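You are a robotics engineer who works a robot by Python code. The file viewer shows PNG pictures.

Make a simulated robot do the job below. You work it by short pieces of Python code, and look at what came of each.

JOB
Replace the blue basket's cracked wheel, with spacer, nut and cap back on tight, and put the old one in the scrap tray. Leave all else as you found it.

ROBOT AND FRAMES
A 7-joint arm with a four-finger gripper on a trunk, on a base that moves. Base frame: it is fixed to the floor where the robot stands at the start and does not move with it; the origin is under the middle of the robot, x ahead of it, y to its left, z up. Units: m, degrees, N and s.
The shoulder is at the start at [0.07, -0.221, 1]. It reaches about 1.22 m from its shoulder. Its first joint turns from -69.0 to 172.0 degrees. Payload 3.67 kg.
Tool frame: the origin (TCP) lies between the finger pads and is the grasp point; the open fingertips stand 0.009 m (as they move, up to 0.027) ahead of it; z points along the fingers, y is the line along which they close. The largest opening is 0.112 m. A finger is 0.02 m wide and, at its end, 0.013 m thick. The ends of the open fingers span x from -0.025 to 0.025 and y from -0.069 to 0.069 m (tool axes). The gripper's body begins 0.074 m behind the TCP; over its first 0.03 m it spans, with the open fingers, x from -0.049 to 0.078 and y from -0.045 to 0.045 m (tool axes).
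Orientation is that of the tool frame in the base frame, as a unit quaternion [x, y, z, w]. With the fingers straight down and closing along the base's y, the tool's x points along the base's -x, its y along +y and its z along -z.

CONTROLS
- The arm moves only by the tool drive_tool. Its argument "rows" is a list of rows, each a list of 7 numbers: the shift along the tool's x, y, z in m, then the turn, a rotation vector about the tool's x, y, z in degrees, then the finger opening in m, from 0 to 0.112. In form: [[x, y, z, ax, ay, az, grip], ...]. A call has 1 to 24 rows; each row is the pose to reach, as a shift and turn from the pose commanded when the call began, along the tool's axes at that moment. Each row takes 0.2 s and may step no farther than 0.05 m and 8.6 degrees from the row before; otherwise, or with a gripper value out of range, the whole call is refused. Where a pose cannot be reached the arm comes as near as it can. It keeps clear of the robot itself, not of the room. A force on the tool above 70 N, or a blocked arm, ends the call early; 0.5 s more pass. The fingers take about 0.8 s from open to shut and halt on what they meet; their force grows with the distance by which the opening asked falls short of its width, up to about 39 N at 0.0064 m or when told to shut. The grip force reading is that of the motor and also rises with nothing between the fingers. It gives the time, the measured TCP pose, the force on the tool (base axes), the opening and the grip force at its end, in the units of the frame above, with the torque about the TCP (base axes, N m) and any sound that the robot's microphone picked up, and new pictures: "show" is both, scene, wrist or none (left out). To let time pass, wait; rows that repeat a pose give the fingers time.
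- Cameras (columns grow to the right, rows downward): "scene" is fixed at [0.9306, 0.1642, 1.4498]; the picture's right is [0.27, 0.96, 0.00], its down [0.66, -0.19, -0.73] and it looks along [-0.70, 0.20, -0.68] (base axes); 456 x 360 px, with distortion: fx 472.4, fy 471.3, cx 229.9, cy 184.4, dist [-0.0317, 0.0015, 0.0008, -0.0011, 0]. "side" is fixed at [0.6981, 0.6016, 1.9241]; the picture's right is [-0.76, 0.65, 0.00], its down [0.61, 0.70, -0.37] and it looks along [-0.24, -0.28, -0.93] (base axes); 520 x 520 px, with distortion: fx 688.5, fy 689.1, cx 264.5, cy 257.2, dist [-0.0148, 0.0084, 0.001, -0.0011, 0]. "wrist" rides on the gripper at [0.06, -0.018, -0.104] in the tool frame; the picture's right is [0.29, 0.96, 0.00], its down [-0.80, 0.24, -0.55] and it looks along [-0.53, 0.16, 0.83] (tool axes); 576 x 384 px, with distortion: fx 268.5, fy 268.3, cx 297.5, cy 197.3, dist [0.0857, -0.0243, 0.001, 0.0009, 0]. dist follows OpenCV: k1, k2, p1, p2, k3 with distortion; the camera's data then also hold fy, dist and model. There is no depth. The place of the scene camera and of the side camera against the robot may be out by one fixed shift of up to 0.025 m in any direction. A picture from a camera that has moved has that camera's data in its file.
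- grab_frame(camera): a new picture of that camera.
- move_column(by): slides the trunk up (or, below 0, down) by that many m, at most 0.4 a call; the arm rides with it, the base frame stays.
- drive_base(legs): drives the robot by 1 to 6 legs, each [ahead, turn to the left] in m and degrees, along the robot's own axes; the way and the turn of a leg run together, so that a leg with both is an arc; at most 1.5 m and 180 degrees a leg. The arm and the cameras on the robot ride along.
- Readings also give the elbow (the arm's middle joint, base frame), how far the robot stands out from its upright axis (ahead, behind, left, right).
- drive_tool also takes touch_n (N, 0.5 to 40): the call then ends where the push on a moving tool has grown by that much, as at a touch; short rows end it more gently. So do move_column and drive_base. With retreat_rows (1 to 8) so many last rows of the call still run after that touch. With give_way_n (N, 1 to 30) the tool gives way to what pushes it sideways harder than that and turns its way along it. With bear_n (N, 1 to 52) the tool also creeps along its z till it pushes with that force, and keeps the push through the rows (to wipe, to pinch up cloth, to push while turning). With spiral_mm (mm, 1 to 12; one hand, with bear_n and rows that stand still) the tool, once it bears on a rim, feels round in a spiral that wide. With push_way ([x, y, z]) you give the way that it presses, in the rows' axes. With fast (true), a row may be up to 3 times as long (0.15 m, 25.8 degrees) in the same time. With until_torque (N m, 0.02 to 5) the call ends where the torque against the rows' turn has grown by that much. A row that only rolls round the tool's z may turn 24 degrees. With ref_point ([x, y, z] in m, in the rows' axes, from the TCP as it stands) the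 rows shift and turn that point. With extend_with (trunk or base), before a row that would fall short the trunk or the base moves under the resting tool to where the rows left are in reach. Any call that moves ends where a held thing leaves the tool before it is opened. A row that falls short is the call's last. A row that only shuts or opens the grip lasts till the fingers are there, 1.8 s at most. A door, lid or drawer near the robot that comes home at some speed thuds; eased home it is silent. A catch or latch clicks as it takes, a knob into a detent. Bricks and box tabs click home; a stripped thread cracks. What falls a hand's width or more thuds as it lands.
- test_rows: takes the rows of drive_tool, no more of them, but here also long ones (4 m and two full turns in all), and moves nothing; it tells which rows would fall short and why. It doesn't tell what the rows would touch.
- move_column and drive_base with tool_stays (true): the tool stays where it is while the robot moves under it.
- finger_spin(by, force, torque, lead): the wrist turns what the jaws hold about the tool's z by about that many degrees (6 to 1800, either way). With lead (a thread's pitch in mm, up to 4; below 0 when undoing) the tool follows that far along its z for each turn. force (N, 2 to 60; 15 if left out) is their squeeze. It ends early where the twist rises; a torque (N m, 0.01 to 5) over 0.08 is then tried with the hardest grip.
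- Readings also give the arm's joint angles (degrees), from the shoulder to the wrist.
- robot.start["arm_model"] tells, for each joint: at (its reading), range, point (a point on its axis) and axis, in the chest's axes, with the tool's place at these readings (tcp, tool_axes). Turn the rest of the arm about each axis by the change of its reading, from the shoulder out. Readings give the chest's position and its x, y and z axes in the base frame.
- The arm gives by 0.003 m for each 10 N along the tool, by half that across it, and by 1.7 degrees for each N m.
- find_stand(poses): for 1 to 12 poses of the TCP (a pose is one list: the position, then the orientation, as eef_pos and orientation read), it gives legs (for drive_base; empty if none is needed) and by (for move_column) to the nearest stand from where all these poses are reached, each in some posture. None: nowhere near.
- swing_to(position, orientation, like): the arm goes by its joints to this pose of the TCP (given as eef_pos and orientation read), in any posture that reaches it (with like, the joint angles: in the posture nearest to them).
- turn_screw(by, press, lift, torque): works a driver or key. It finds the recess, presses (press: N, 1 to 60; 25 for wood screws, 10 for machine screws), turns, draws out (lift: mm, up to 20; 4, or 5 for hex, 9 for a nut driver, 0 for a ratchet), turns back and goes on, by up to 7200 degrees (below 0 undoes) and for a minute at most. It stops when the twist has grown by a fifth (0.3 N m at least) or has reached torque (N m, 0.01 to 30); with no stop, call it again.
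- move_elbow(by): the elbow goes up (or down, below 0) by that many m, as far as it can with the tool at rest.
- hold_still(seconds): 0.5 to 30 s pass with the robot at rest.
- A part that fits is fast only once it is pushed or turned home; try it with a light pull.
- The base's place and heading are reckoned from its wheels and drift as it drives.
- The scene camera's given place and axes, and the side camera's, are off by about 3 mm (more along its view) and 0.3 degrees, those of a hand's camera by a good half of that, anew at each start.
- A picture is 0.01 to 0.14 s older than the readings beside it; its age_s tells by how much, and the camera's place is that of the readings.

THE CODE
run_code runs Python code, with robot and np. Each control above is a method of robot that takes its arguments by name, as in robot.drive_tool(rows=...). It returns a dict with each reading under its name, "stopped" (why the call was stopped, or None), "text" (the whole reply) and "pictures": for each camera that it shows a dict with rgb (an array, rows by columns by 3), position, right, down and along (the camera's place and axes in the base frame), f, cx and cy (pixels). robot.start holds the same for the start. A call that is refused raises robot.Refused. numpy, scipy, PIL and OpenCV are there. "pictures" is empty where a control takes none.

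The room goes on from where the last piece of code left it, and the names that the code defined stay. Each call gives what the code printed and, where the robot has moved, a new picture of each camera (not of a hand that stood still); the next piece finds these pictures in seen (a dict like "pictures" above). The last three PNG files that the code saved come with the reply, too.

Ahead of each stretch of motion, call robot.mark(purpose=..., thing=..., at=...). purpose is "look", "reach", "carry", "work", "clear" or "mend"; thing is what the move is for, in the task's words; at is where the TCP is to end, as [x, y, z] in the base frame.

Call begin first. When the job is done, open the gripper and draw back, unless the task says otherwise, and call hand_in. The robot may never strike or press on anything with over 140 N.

Request:
begin()

```text
The code runs in /workdir/runs/start0.
time_s: 0.0
eef_pos: [0.3665, 0.395, 1.1302]
orientation: [0.0, 1.0, 0.0, 0.001]
ft_force: [-0.4, -0.6, 0.3]
ft_torque: [0.02, 0.02, 0.02]
opening: 0.1121
grasp_force: 0.0
joint angles: [121.9, -13.7, 106.0, 88.3, 120.9, 97.4, -71.4]
elbow: [0.4882, -0.0663, 1.2702]
trunk travel left (down, up): [-0.448, 0.392]
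robot x, y, heading: [-0.0015, 0.0012, 0.2]
stands out: [0.579, 0.28, 0.473, 0.302]
chest position: [0.0002, -0.0, 0.9996]
chest axes: [[1.0, 0.0, -0.0002], [0.0, 1.0, 0.0], [0.0002, 0.0, 1.0]]
at 0 s; pictures: scene, wrist, side
```

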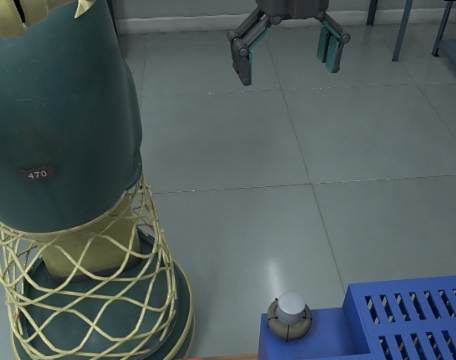

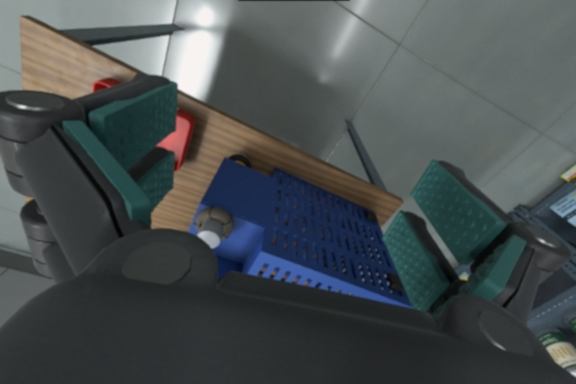

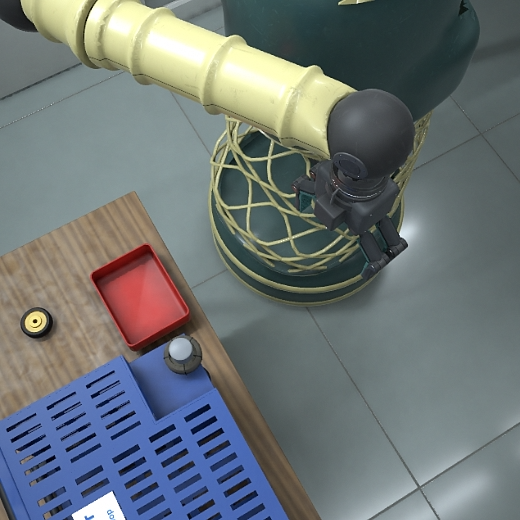

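```python
from PIL import Image
import cv2, json
print(robot.start.keys())
for k,v in robot.start.items():
    if k not in ('pictures','text'): print(k, v)
for c,p in robot.start['pictures'].items():
    print(c, {k:(v if k!='rgb' else v.shape) for k,v in p.items()})
def save(p,name,crop=None,s=2):
    im = p['rgb'] if isinstance(p,dict) else p
    if crop: im = im[crop[1]:crop[3], crop[0]:crop[2]]
    im = cv2.resize(im,None,fx=s,fy=s,interpolation=cv2.INTER_CUBIC)
    Image.fromarray(im).save(name)
P=robot.start['pictures']
save(P['side'],'a.png',(0,180,340,520),3)
save(P['scene'],'b.png',(230,260,380,360),7)
save(P['wrist'],'c.png',None,2)
```

```text
dict_keys(['stopped', 'text', 'time_s', 'eef_pos', 'orientation', 'ft_force', 'ft_torque', 'opening', 'grasp_force', 'joint angles', 'elbow', 'trunk travel left (down, up)', 'robot x, y, heading', 'stands out', 'chest position', 'chest axes', 'pictures', 'arm_model'])
stopped None
time_s 0.0
eef_pos [0.3665, 0.395, 1.1302]
orientation [0.0, 1.0, 0.0, 0.001]
ft_force [-0.4, -0.6, 0.3]
ft_torque [0.02, 0.02, 0.02]
opening 0.1121
grasp_force 0.0
joint angles [121.9, -13.7, 106.0, 88.3, 120.9, 97.4, -71.4]
elbow [0.4882, -0.0663, 1.2702]
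trunk travel left (down, up) [-0.448, 0.392]
robot x, y, heading [-0.0015, 0.0012, 0.2]
stands out [0.579, 0.28, 0.473, 0.302]
chest position [0.0002, -0.0, 0.9996]
chest axes [[1.0, 0.0, -0.0002], [0.0, 1.0, 0.0], [0.0002, 0.0, 1.0]]
arm_model {'at': [121.89, -13.68, 106.05, 88.34, 120.9, 97.43, -71.43], 'range': [[-66.0, 170.0], [-23.0, 147.0], [-147.0, 147.0], [2.0, 144.0], [-164.0, 164.0], [-115.0, 115.0], [-172.0, 172.0]], 'point': [[0.0698, -0.1362, 0.0001], [0.0698, -0.2215, 0.0001], [0.1985, -0.1846, 0.0802], [0.4864, -0.0644, 0.2712], [0.4685, 0.0877, 0.3098], [0.3657, 0.3946, 0.3521], [0.3658, 0.3946, 0.2971]], 'axis': [[0.0, -1.0, 0.0], [0.5284, 0.0, -0.849], [0.8249, 0.2365, 0.5134], [-0.4523, -0.2686, 0.8505], [-0.3149, 0.9402, 0.1295], [-0.9482, -0.3175, -0.0007], [0.0006, 0.0004, -1.0]], 'slides': [False, False, False, False, False, False, False], 'tcp': [0.3659, 0.3947, 0.1306], 'tool_axes': [[-1.0, 0.001, -0.0006], [0.001, 1.0, 0.0004], [0.0006, 0.0004, -1.0]]}
scene {'position': array([0.9306, 0.1642, 1.4498]), 'right': array([0.2719, 0.9623, 0.    ]), 'down': array([ 0.6582, -0.186 , -0.7295]), 'along': array([-0.702 ,  0.1984, -0.684 ]), 'f': 472.4, 'cx': 229.9, 'cy': 184.4, 'fy': 471.3, 'dist': array([-0.0317,  0.0015,  0.0008, -0.0011,  0.    ]), 'model': 'radial', 'age_s': 0.096, 'rgb': (360, 456, 3)}
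wrist {'position': array([0.3063, 0.3777, 1.2324]), 'right': array([-2.872e-01,  9.579e-01,  7.000e-04]), 'down': array([0.7978, 0.2387, 0.5537]), 'along': array([ 0.5302,  0.1597, -0.8327]), 'f': 268.5, 'cx': 297.5, 'cy': 197.3, 'fy': 268.3, 'dist': array([ 0.0857, -0.0243,  0.001 ,  0.0009,  0.    ]), 'model': 'radial', 'age_s': 0.085, 'rgb': (384, 576, 3)}
side {'position': array([0.6981, 0.6016, 1.9241]), 'right': array([-0.7577,  0.6527,  0.    ]), 'down': array([ 0.6054,  0.7028, -0.3735]), 'along': array([-0.2438, -0.283 , -0.9276]), 'f': 688.5, 'cx': 264.5, 'cy': 257.2, 'fy': 689.1, 'dist': array([-0.0148,  0.0084,  0.001 , -0.0011,  0.    ]), 'model': 'radial', 'age_s': 0.086, 'rgb': (520, 520, 3)}
at 0 s; pictures: a.png, b.png, c.png
```

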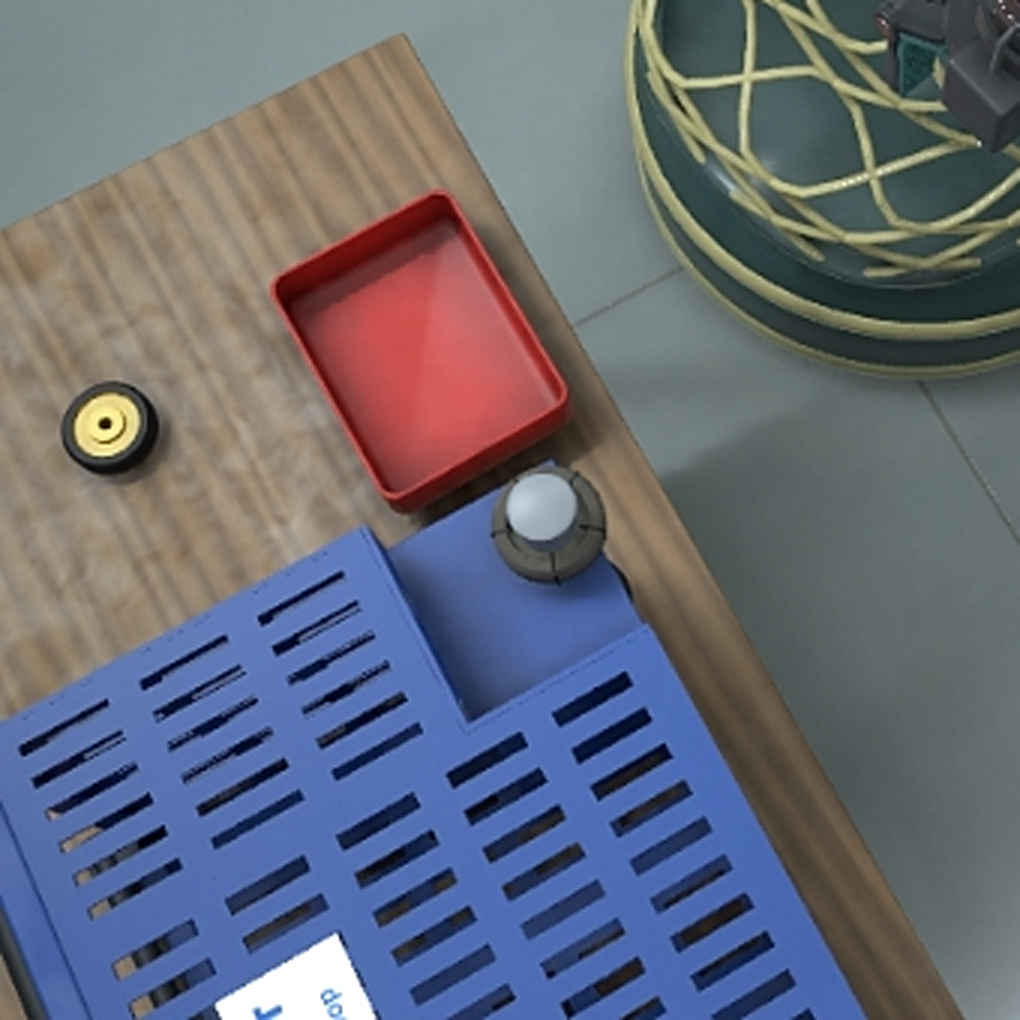

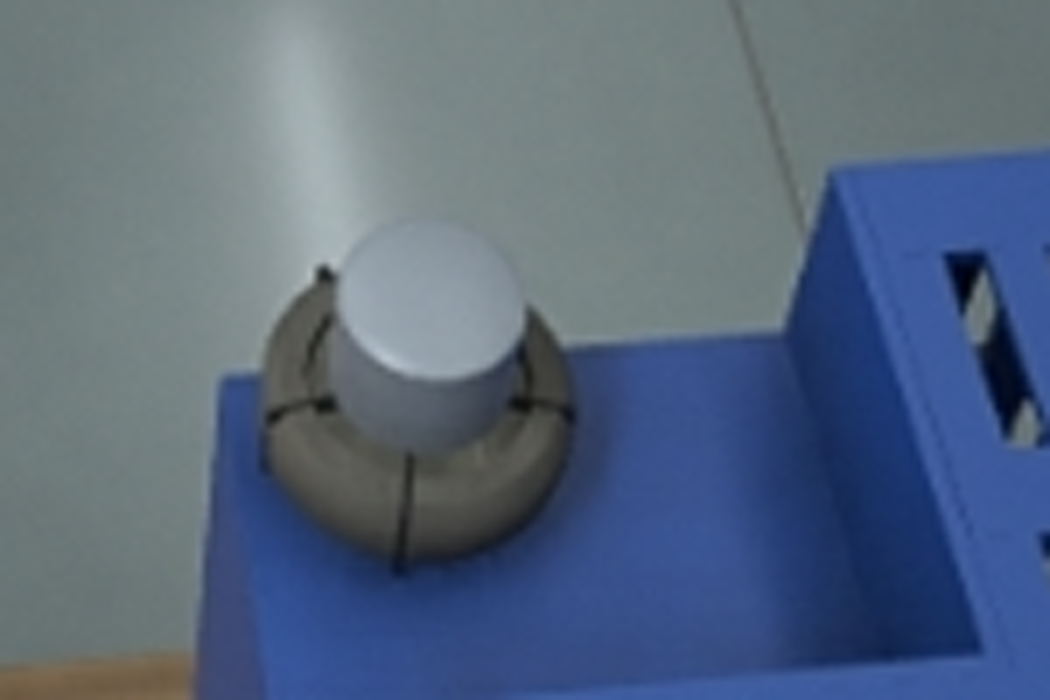

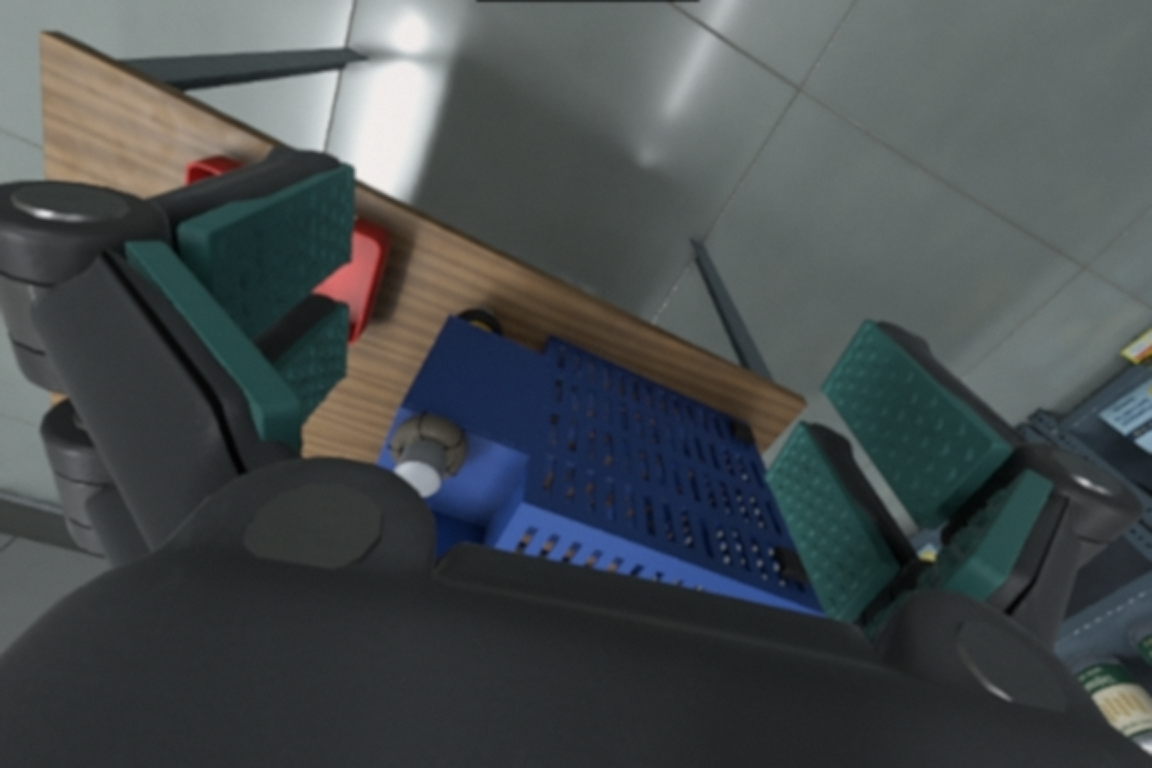

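```python
from scipy.spatial.transform import Rotation as Rot
np.set_printoptions(precision=4,suppress=True)
def K(p): return np.array([[p['f'],0,p['cx']],[0,p.get('fy',p['f']),p['cy']],[0,0,1.]])
def RC(p): return np.array([p['right'],p['down'],p['along']]).T
def ray(p,uv):
    x=cv2.undistortPoints(np.array([[uv]],float),K(p),np.array(p['dist'],float))[0,0]
    d=RC(p)@np.array([x[0],x[1],1.]); return np.array(p['position']),d/np.linalg.norm(d)
def proj(p,X):
    X=np.atleast_2d(np.array(X,float)); Y=(X-p['position'])@RC(p)
    return cv2.projectPoints(Y,np.zeros(3),np.zeros(3),K(p),np.array(p['dist'],float))[0][:,0]
def onz(p,uv,z):
    o,d=ray(p,uv); return o+d*(z-o[2])/d[2]
def tri(*obs):
    A=np.zeros((3,3));b=np.zeros(3)
    rs=[ray(p,uv) for p,uv in obs]
    for o,d in rs:
        M=np.eye(3)-np.outer(d,d);A+=M;b+=M@o
    X=np.linalg.solve(A,b)
    return X,[round(float(np.linalg.norm(np.cross(X-o,d))),4) for o,d in rs]
def U(u,v,crop,s): return ((u+.5)/s-.5+crop[0],(v+.5)/s-.5+crop[1])
sd=lambda u,v:(P['side'],U(u,v,(0,180),3))
sc=lambda u,v:(P['scene'],U(u,v,(230,260),7))
wr=lambda u,v:(P['wrist'],U(u,v,(0,0),2))
print('cap',tri(sd(541,507),sc(431,299)),tri(sd(541,507),sc(431,299),wr(416,479)),tri(sd(541,507),wr(416,479)),tri(sc(431,299),wr(416,479)))
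print('corner top',tri(sd(648,624),sc(832,170)),tri(sd(648,624),sc(832,170),wr(526,503)))
print('corner in',tri(sd(468,720),sc(982,655)))
print('corner ledge',tri(sd(552,461),sc(220,378)),tri(sd(552,461),sc(220,378),wr(402,407)))
print('table corner',tri(sd(403,33),wr(43,32)))
print('tray corner',tri(sd(568,398),wr(385,232)))
```

```text
cap (array([0.6281, 0.3288, 0.9305]), [0.0023, 0.0023]) (array([0.624 , 0.3282, 0.9197]), [0.0042, 0.0051, 0.0034]) (array([0.6251, 0.3247, 0.9147]), [0.0018, 0.0018]) (array([0.6223, 0.3304, 0.9184]), [0.0036, 0.0036])
corner top (array([0.6254, 0.409 , 0.9359]), [0.0026, 0.0026]) (array([0.6209, 0.4114, 0.9247]), [0.0064, 0.004, 0.0042])
corner in (array([0.7194, 0.3893, 0.9365]), [0.0037, 0.0037])
corner ledge (array([0.6046, 0.299 , 0.8799]), [0.0019, 0.0019]) (array([0.5996, 0.2986, 0.8673]), [0.0051, 0.0044, 0.0033])
table corner (array([ 0.4639, -0.098 ,  0.6139]), [0.002, 0.002])
tray corner (array([0.547 , 0.2055, 0.6371]), [0.0047, 0.0047])
at 0 s; pictures: none, as the robot has not moved
```

```python
def pose(r): return np.array(r['eef_pos']), Rot.from_quat(r['orientation'])
def overlay(p,pts,name,crop,s,col=(255,0,0),lines=None):
    im=p['rgb'][crop[1]:crop[3],crop[0]:crop[2]]
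    im=cv2.resize(im,None,fx=s,fy=s,interpolation=cv2.INTER_CUBIC).copy()
    for u,v in proj(p,pts):
        cv2.circle(im,(int(round((u-crop[0]+.5)*s-.5)),int(round((v-crop[1]+.5)*s-.5))),2,col,-1)
    Image.fromarray(im).save(name)
t,R=pose(robot.start)
pts=[t+R.apply([x,y,0.009]) for x in(-.025,-.005,.005,.025) for y in(-.069,-.056,.056,.069)]
overlay(P['scene'],pts,'a.png',(210,0,370,110),6)
overlay(P['side'],pts,'b.png',(280,150,420,290),7)
overlay(P['wrist'],pts,'c.png',(0,0,576,384),2)
for z in (0.62,0.64): print(onz(*sd(105,424),z), [onz(*sd(*q),z) for q in [(443,190),(272,282),(395,500),(568,398)]])
```

```text
[0.7865 0.0108 0.62  ] [array([0.5175, 0.0224, 0.62  ]), array([0.6456, 0.0009, 0.62  ]), array([0.6727, 0.1762, 0.62  ]), array([0.5451, 0.1953, 0.62  ])]
[0.7852 0.0198 0.64  ] [array([0.5203, 0.0313, 0.64  ]), array([0.6464, 0.0101, 0.64  ]), array([0.6731, 0.1827, 0.64  ]), array([0.5475, 0.2015, 0.64  ])]
at 0 s; pictures: a.png, b.png, c.png
```

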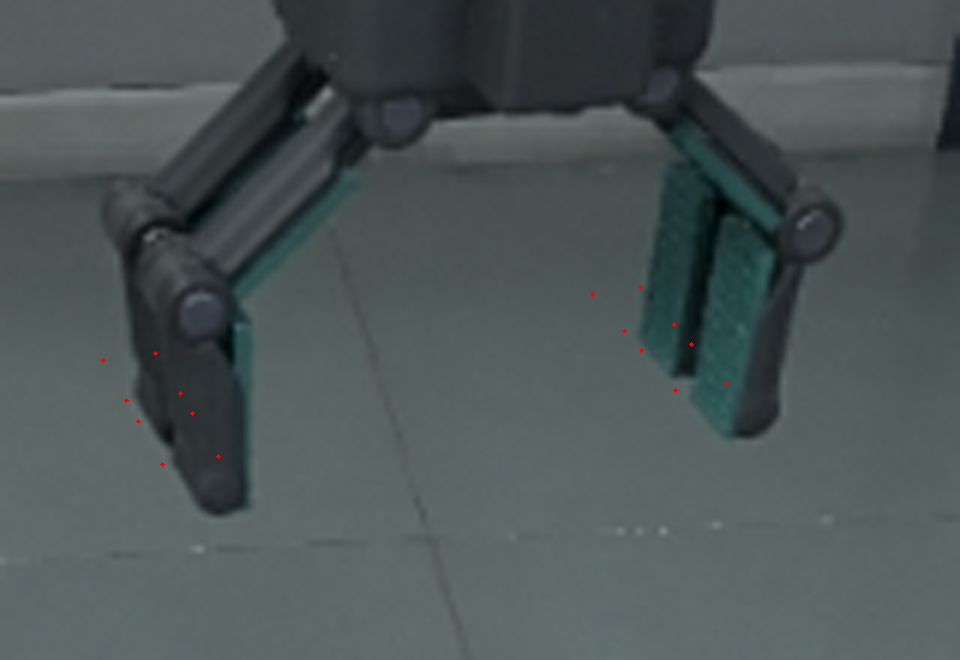

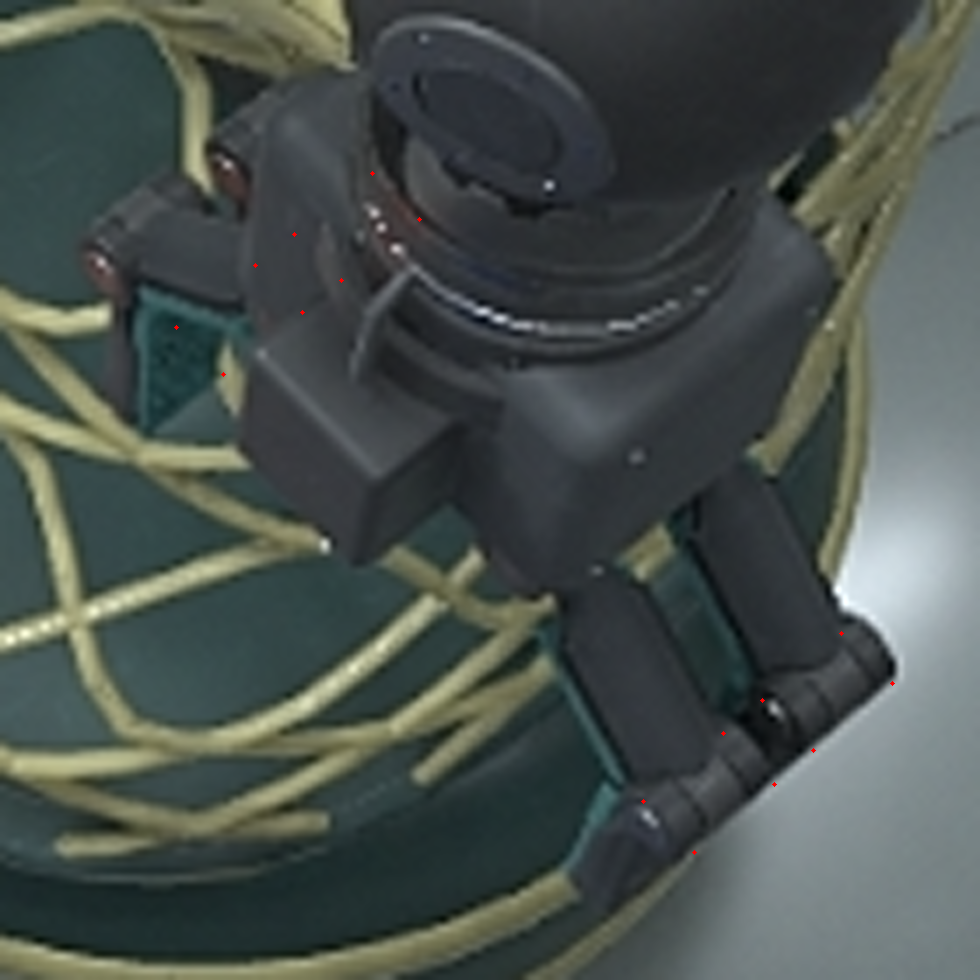

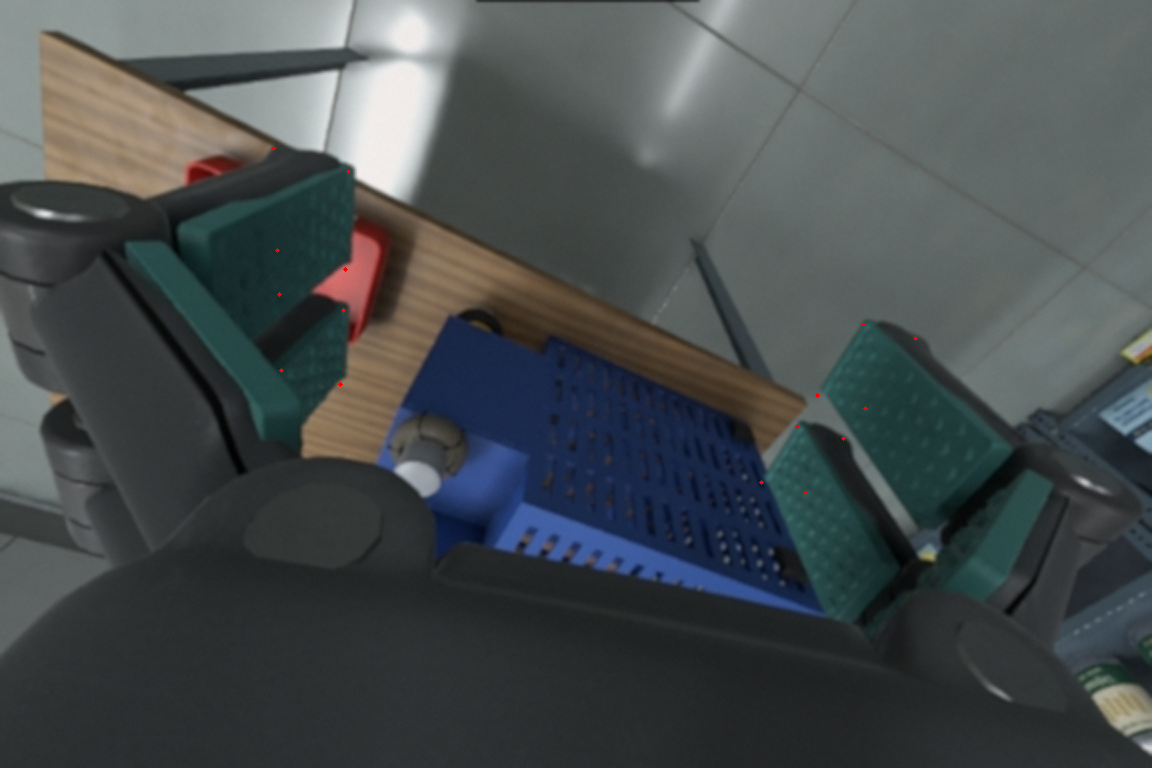

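```python
from scipy.spatial.transform import Slerp
R0=Rot.from_quat([0,1,0,0])
def Ryaw(a): return Rot.from_euler('z',a,degrees=True)*R0
S={'r':robot.start,'g':0.112}
def rep(r):
    S['r']=r
    t,R=pose(r); z=R.apply([0,0,1]); y=R.apply([0,1,0])
    print('t',r['time_s'],'pos',t,'yaw %.1f'%np.degrees(np.arctan2(-y[0],y[1])),'z',z,'F',r['ft_force'],'T',r['ft_torque'],'open',r['opening'],'gf',r['grasp_force'],'stop',r['stopped'])
    known=('time_s','eef_pos','orientation','ft_force','ft_torque','opening','grasp_force','elbow','trunk travel','robot x','stands out','chest ')
    for l in r['text'].split('\n'):
        if not l.startswith(known): print('   ',l)
    return r
def mkrows(wps,R1=None,g=None,step=0.04,astep=7.5,nmin=2,blend=0.04,frm=None,gspan=(0,1),rspan=(0,1)):
    t0,Rs=frm if frm is not None else pose(S['r'])
    wps=np.atleast_2d(np.array(wps,float)); pts=[t0]+list(wps)
    path=[pts[0]]
    for i in range(1,len(pts)-1):
        a,b,c=pts[i-1],pts[i],pts[i+1]
        la,lc=np.linalg.norm(b-a),np.linalg.norm(c-b)
        p=b+(a-b)/la*min(blend,la/2); q=b+(c-b)/lc*min(blend,lc/2)
        for s in np.linspace(0,1,12): path.append((1-s)**2*p+2*s*(1-s)*b+s*s*q)
    path.append(pts[-1]); path=np.array(path)
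    L=np.r_[0,np.cumsum(np.linalg.norm(np.diff(path,axis=0),axis=1))]
    R1=Rs if R1 is None else R1
    rv=(Rs.inv()*R1).as_rotvec(degrees=True)
    g0=S['g']; g=g0 if g is None else g
    n=nmin
    while True:
        w=np.array([min(1,(i+.6)/2.5,(n-i-.4)/2.5) for i in range(n)]); s=np.cumsum(w)/w.sum()
        ds=w.max()/w.sum()
        if ds*L[-1]<=step and ds*np.linalg.norm(rv)/(rspan[1]-rspan[0])<=astep: break
        n+=1
    rows=[]
    for k in s:
        p=np.array([np.interp(k*L[-1],L,path[:,j]) for j in range(3)])
        kg=np.clip((k-gspan[0])/(gspan[1]-gspan[0]),0,1); kr=np.clip((k-rspan[0])/(rspan[1]-rspan[0]),0,1)
        rows.append([float(v) for v in (*Rs.inv().apply(p-t0),*(rv*kr),np.clip(g0+(g-g0)*kg,0,0.112))])
    return rows
def drive(rows,**kw):
    r=robot.drive_tool(rows=rows,**kw); S['g']=rows[-1][6]; return rep(r)
def go(wps,R1=None,g=None,kw={},**k):
    return drive(mkrows(wps,R1,g,**k),**kw)
rows=mkrows([[0.605,0.327,1.01]],Ryaw(-20),0.07)
print(len(rows)); print(robot.test_rows(rows=rows)['text'])
print(robot.find_stand(poses=[[0.61,0.326,0.9,*Ryaw(-20).as_quat()],[0.77,0.02,0.64,*Ryaw(-20).as_quat()],[0.58,0.1,0.65,*Ryaw(-20).as_quat()]])['text'])
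robot.mark(purpose='reach',thing='cap of the cracked wheel',at=[0.605,0.327,1.01])
r=drive(rows)
```

```text
10
every row is in reach
legs: []
by: 0.0
t 2.5 pos [0.6056 0.3268 1.0082] yaw -19.9 z [-0.0036  0.0027 -1.    ] F [0.6, -0.6, 0.6] T [0.0, 0.0, -0.01] open 0.0706 gf 0.1 stop None
    joint angles: [112.9, -3.8, 90.5, 82.5, 113.0, 91.8, -73.2]
    joints allow a turn about the tool's z of: [240.0, -100.0]
at 2 s; pictures: scene, wrist, side
```

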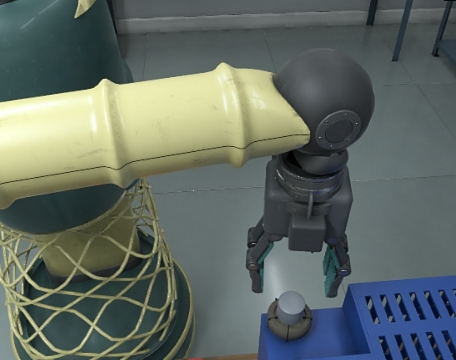

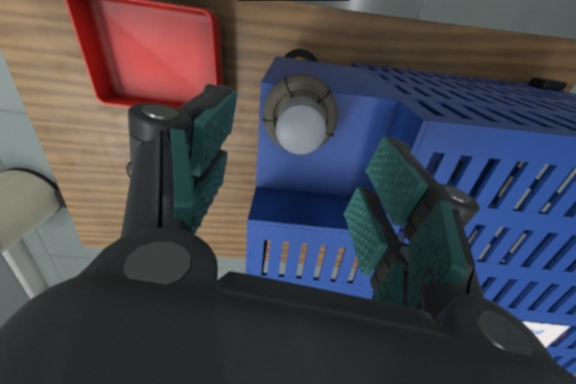

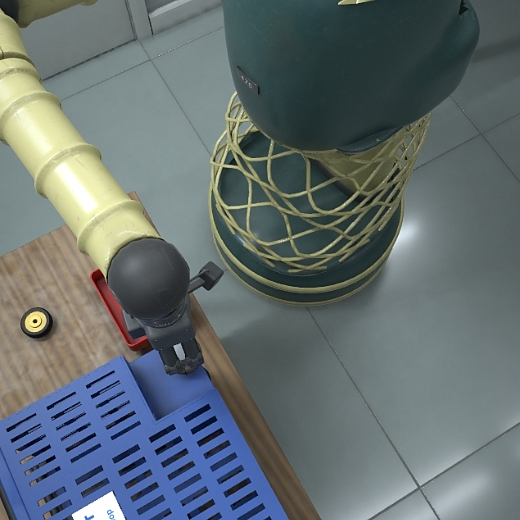

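```python
def avg(cam,n=6):
    ps=[robot.grab_frame(camera=cam)['pictures'][cam] for i in range(n)]
    p=dict(ps[-1]); p['rgb']=np.mean([q['rgb'] for q in ps],0).round().astype(np.uint8); return p
P1={c:avg(c) for c in('wrist','scene','side')}
print({k:v for k,v in P1['wrist'].items() if k!='rgb'})
save(P1['wrist'],'a.png',(240,35,440,225),5)
save(P['wrist'],'b.png',(170,170,290,280),8)
save(P1['scene'],'c.png',(230,230,380,360),7)
```

```text
{'position': array([0.5438, 0.3316, 1.1123]), 'right': array([0.058 , 0.9984, 0.0027]), 'down': array([ 0.8326, -0.0498,  0.5517]), 'along': array([ 0.5509, -0.0297, -0.834 ]), 'f': 268.5, 'cx': 297.5, 'cy': 197.3, 'fy': 268.3, 'dist': array([ 0.0857, -0.0243,  0.001 ,  0.0009,  0.    ]), 'model': 'radial', 'age_s': 0.104}
at 2 s; pictures: a.png, b.png, c.png
```

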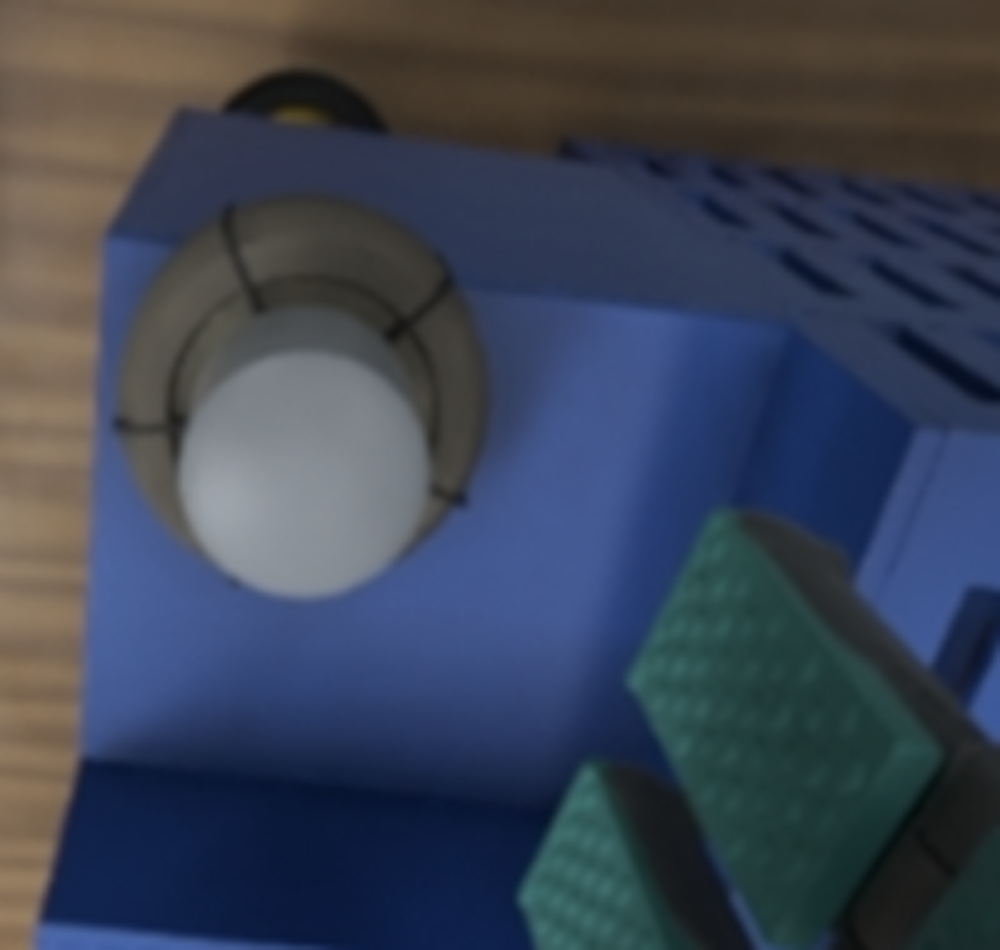

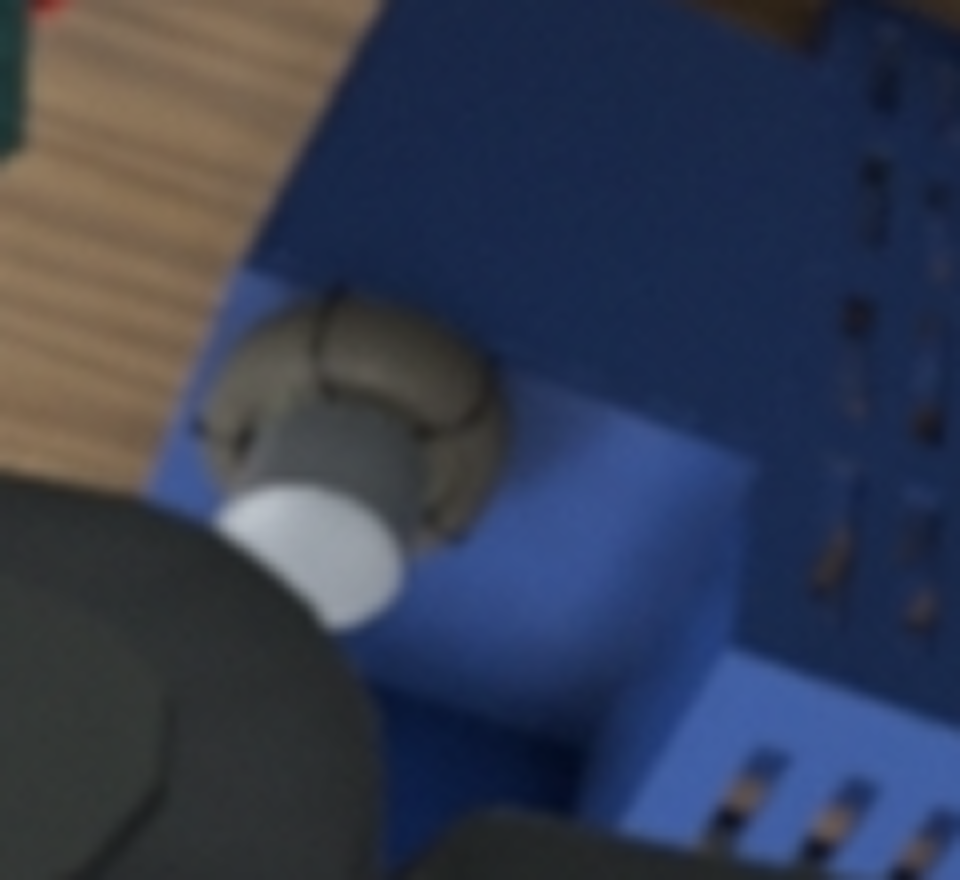

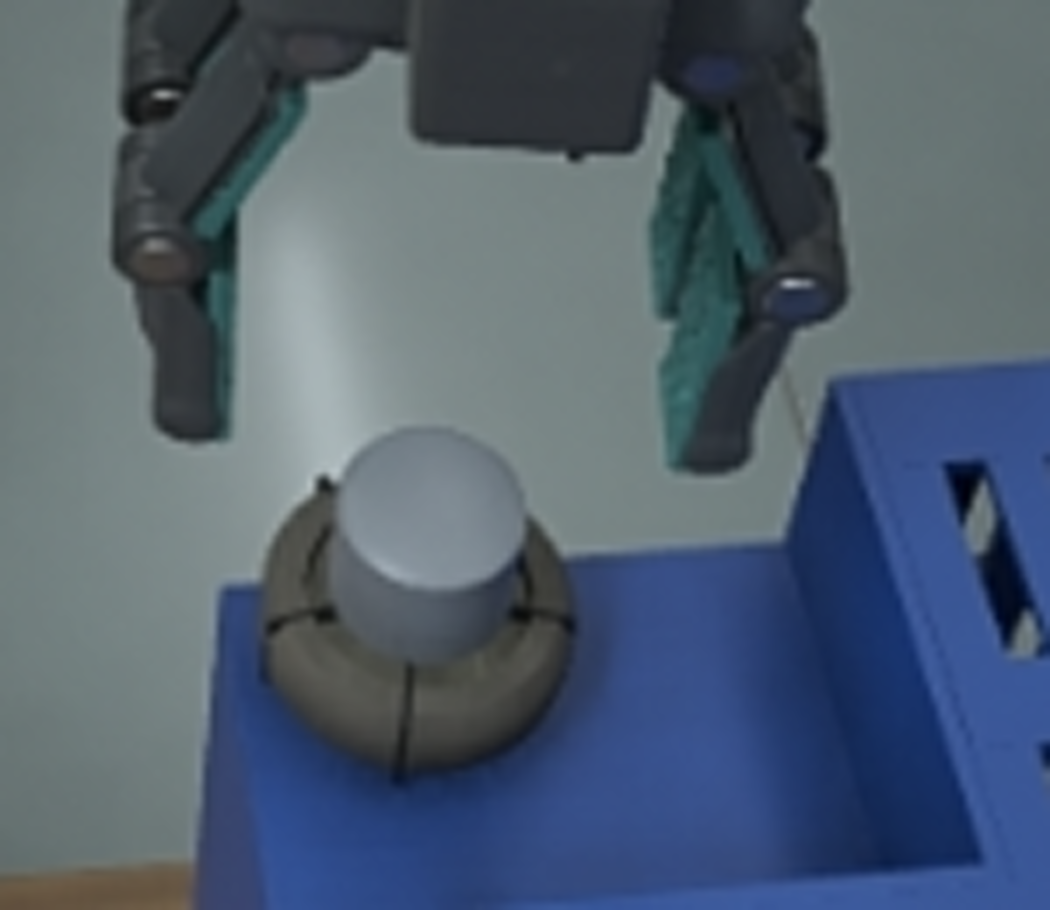

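```python
from scipy.optimize import least_squares
w1=lambda u,v:(P1['wrist'],U(u,v,(240,35),5))
w0=lambda u,v:(P['wrist'],U(u,v,(170,170),8))
print('ledge corner',tri(w1(106,234),w0(243,266)))
print('ledge/wall',tri(w1(793,320),w0(757,460)))
print('top corner',tri(w1(918,425),w0(730,645)))
print('crack',tri(w1(229,208),w0(337,290)),tri(w1(115,424),w0(195,428)),tri(w1(465,500),w0(460,538)))
def fitcirc(obs,x0,zfix=None,rfix=None):
    def f(x):
        z=x[2] if zfix is None else zfix; r=x[3] if rfix is None else rfix
        return [np.linalg.norm(onz(p,uv,z)[:2]-x[:2])-r for p,uv in obs]
    s=least_squares(f,x0); return s.x,np.round(np.array(f(s.x))*1000,2)
o1=[w1(*q) for q in[(305,351),(180,478),(431,472),(305,600),(218,386),(393,385),(215,565),(395,562)]]
o0=[w0(*q) for q in[(285,483),(218,520),(402,570),(340,629),(360,510),(385,608)]]
print(fitcirc(o1+o0,[.61,.326,.93,.017]))
for z in(0.92,0.93,0.94): print(fitcirc(o1,[.61,.326,z,.017],zfix=z)[0])
os_=[sc(*q) for q in[(430,217),(337,298),(526,305),(435,381),(365,240),(500,243),(365,357),(498,360)]]
print(fitcirc(os_,[.62,.326,.93,.017],zfix=0.9305))
print('wheel',fitcirc([w1(*q) for q in[(305,194),(119,395),(489,395),(170,255),(420,240),(160,520)]],[.61,.326,.93,.03],zfix=0.892))
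print('capbase',[onz(*w1(305,304),z) for z in(0.9,0.905,0.91)])
print('far wall',onz(*w1(82,757),0.878),onz(*w1(545,810),0.878),onz(*w1(42,922),0.935))
```

```text
ledge corner (array([0.5847, 0.3005, 0.8802]), [0.0, 0.0])
ledge/wall (array([0.6038, 0.4094, 0.8825]), [0.0012, 0.0012])
top corner (array([0.6043, 0.4096, 0.9357]), [0.0008, 0.0008])
crack (array([0.581 , 0.3202, 0.8858]), [0.0005, 0.0005]) (array([0.6074, 0.301 , 0.9038]), [0.0003, 0.0003]) (array([0.6226, 0.3547, 0.9034]), [0.0012, 0.0012])
(array([0.6085, 0.33  , 0.9312, 0.0175]), array([ 0.  , -0.73,  0.43,  0.18, -0.37,  0.34, -0.14,  0.45,  1.32,
        0.28, -0.68,  0.18, -0.85, -0.42]))
[0.6127 0.3304 0.92   0.0186]
[0.6091 0.3305 0.93   0.0176]
[0.6055 0.3305 0.9395 0.0167]
(array([0.6298, 0.3303, 0.9299, 0.0173]), array([ 0.09, -0.07, -0.23, -0.03, -0.65,  0.67,  0.68, -0.47]))
wheel (array([0.6098, 0.3304, 0.9297, 0.0305]), array([ 0.54, -0.72, -0.23, -0.04, -0.12,  0.57]))
capbase [array([0.5925, 0.3317, 0.9   ]), array([0.5913, 0.3317, 0.905 ]), array([0.5902, 0.3317, 0.91  ])]
far wall [0.6823 0.282  0.878 ] [0.7009 0.3764 0.878 ] [0.6801 0.2829 0.935 ]
at 2 s; pictures: none, as the robot has not moved
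```

```python
def intool(p,r):
    t,R=pose(r); q=dict(p); q['position']=R.inv().apply(p['position']-t)
    for k in('right','down','along'): q[k]=R.inv().apply(p[k])
    return q
def ony(p,uv,y):
    o,d=ray(p,uv); return o+d*(y-o[1])/d[1]
q=intool(P1['wrist'],S['r']); print(q['position'])
for uv in[(722,509),(627,684),(592,762),(518,897)]:
    print(ony(q,U(*uv,(240,35),5),0.0353))
save(P1['wrist'],'a.png',(150,70,450,290),4)
```

```text
[ 0.0602 -0.0164 -0.1039]
[0.0272 0.0353 0.0167]
[0.0073 0.0353 0.0181]
[-0.0018  0.0353  0.0172]
[-0.0218  0.0353  0.0189]
at 2 s; pictures: a.png
```

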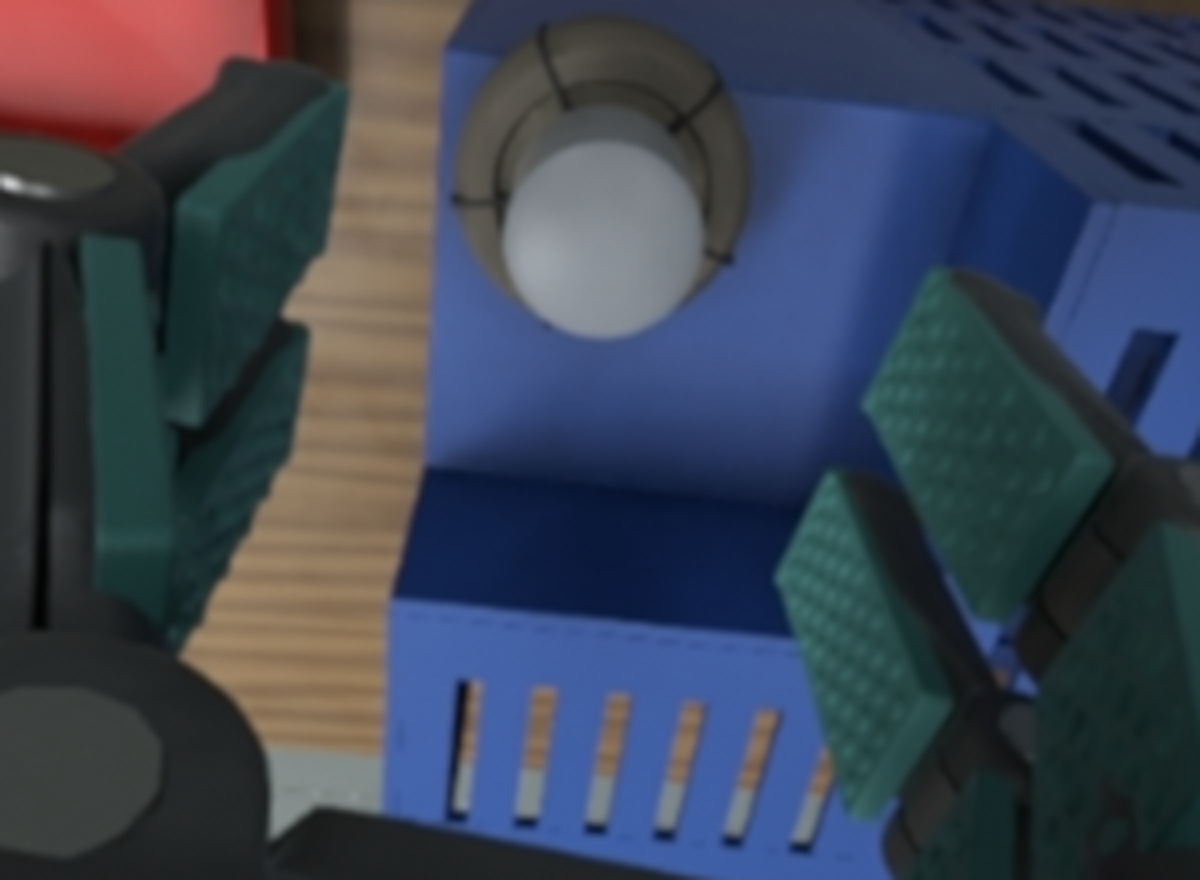

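```python
q0=intool(P['wrist'],robot.start); q1=intool(P1['wrist'],S['r'])
print(q0['position'],q0['right'],q0['along']);print(q1['position'],q1['right'],q1['along'])
xs=[.025,.005,-.005,-.025]
A0=[((x,-.056),U(*uv,(0,0),2)) for x,uv in zip(xs,[(354,167),(351,260),(348,303),(346,376)])]+[((x,.056),U(*uv,(0,0),2)) for x,uv in zip(xs,[(868,319),(821,388),(802,422),(767,473)])]
A1=[((x,-.0353),U(*uv,(150,70),4)) for x,uv in zip(xs,[(347,85),(326,249),(309,327),(293,453)])]+[((x,.0353),U(*uv,(150,70),4)) for x,uv in zip(xs,[(938,265),(861,404),(830,469),(772,578)])]
def adj(q,x):
    p=dict(q); p['position']=q['position']+x[:3]; Rr=Rot.from_rotvec(x[3:6])
    for k in('right','down','along'): p[k]=Rr.apply(q[k])
    return p
def f(x):
    res=[]
    for q,A,z in((q0,A0,0.009),(q1,A1,x[6])):
        p=adj(q,x)
        for (a,b),uv in A: res+=list(proj(p,[a,b,z])[0]-uv)
    return np.r_[res,x[:3]/0.002,x[3:6]/np.radians(.2)]
s=least_squares(f,np.r_[np.zeros(6),0.02]); print(s.x[:3],np.degrees(s.x[3:6]),s.x[6]); print(np.round(f(s.x),1))
```

```text
[ 0.06   -0.0173 -0.1023] [ 0.2872  0.9579 -0.0013] [-0.5285  0.1597  0.8338]
[ 0.0602 -0.0164 -0.1039] [ 0.2857  0.9584 -0.0003] [-0.5316  0.1587  0.8319]
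[-0.0011 -0.0009 -0.001 ] [ 0.0689 -0.1554 -0.0591] 0.020371454943811058
[ 1.  -1.5  0.6  0.8  1.1  0.3  0.2  0.5  0.5 -0.5  0.5  0.7 -0.2 -0.7
 -0.6  1.8  0.  -0.6 -1.3  0.9 -0.  -0.  -1.4  1.3 -1.4 -1.  -0.1 -0.3
 -0.2 -0.9  0.4 -0.1 -0.6 -0.5 -0.5  0.3 -0.8 -0.3]
at 2 s; pictures: none, as the robot has not moved
```

```python
for i in range(3):
    r=robot.grab_frame(camera='wrist'); print(r['text'], r['pictures']['wrist']['position'])
print(seen['wrist']['position'])
```

```text
taken [0.5438 0.3316 1.1123]
taken [0.5438 0.3316 1.1123]
taken [0.5438 0.3316 1.1123]
[0.5438 0.3316 1.1123]
at 2 s; pictures: none, as the robot has not moved
```

```python
cn=np.array([0.06,-0.018,-0.104])
rt=np.array([0.018,0.06,0]);rt/=np.linalg.norm(rt)
al=np.array([-0.5300,0.1590,0.8329]);al/=np.linalg.norm(al); dn=np.cross(al,rt)
qn=dict(q1); qn.update(position=cn,right=rt,down=dn,along=al)
def tcpc(p):
    R=Rot.from_matrix(RC(p)@RC(qn).T); return p['position']-R.apply(cn),R
def f(x):
    res=[]; p=adj(qn,x)
    for A,z in((A0,0.009),(A1,x[6])):
        for (a,b),uv in A: res+=list(proj(p,[a,b,z])[0]-uv)
    return np.r_[res,x[:3]/0.0015,x[3:6]/np.radians(.15)]
s=least_squares(f,np.r_[np.zeros(6),0.02]); print(s.x[:3],np.degrees(s.x[3:6]),s.x[6]); print(np.round(f(s.x),1))
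QC=adj(qn,s.x)
def wc(p):
    t,R=tcpc(p); o=dict(p); o['position']=t+R.apply(QC['position'])
    for k in('right','down','along'): o[k]=R.apply(QC[k])
    o['tcp']=(t,R); return o
W0=wc(P['wrist']);W1=wc(P1['wrist'])
print(W0['tcp'][0],W1['tcp'][0],W1['tcp'][1].apply([0,0,1]))
o1=[(W1,uv) for _,uv in o1]; o0=[(W0,uv) for _,uv in o0]
print(fitcirc(o1+o0,[.61,.326,.93,.017]))
print(tri((W1,w1(106,234)[1]),(W0,w0(243,266)[1])))
```

```text
[-0.0011  0.0002  0.0007] [ 0.0334 -0.0837 -0.0074] 0.022627118127488268
[ 0.  -1.8 -0.2  0.6  0.4  0.1 -0.4  0.3 -0.1 -0.8 -0.   0.4 -0.7 -0.9
 -1.1  1.6  1.3 -0.  -0.1  1.2  1.1  0.2 -0.4  1.4 -1.1 -0.7  0.3 -0.1
  0.2 -0.7  0.8 -0.  -0.7  0.1  0.5  0.2 -0.6 -0. ]
[0.3663 0.3958 1.1284] [0.6061 0.3283 1.0082] [-0.0018  0.0028 -1.    ]
(array([0.6096, 0.3298, 0.9314, 0.0175]), array([-0.  , -0.57,  0.16,  0.07, -0.24,  0.19, -0.07,  0.2 ,  1.23,
        0.03, -0.42,  0.32, -0.72, -0.19]))
(array([0.586 , 0.3004, 0.8804]), [0.0002, 0.0002])
at 2 s; pictures: none, as the robot has not moved
```

```python
def cur():
    return tcpc(robot.grab_frame(camera='wrist')['pictures']['wrist'])
def go(wps,R1=None,g=None,kw={},**k):
    r=drive(mkrows(wps,R1,g,frm=cur(),**k),**kw)
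    t,R=cur(); print('   cam-tcp',t,R.apply([0,0,1])); return r
AX=np.array([0.6096,0.3298]); RW=Ryaw(-20)
robot.mark(purpose='reach',thing='cap',at=[*AX,0.939])
go([[*AX,0.939]],RW,0.05,step=0.025)
W2=wc(avg('wrist')); C2=avg('scene')
def circ(c,z,r,n=24): return [[c[0]+r*np.cos(a),c[1]+r*np.sin(a),z] for a in np.linspace(0,2*np.pi,n,endpoint=False)]
overlay(W2,circ(AX,0.9314,0.0175),'a.png',(200,90,420,280),5)
save(C2,'b.png',(230,230,380,360),7)
```

```text
t 3.9 pos [0.6095 0.3274 0.94  ] yaw -19.9 z [-0.0039  0.0007 -1.    ] F [-0.9, 0.1, -0.4] T [0.0, 0.0, 0.01] open 0.0513 gf 0.1 stop None
    joint angles: [109.3, -3.8, 87.2, 85.2, 109.8, 87.7, -72.0]
    joints allow a turn about the tool's z of: [250.0, -100.0]
   cam-tcp [0.6094 0.3275 0.9386] [-0.0023 -0.0022 -1.    ]
at 4 s; pictures: scene, wrist, side, a.png, b.png
```

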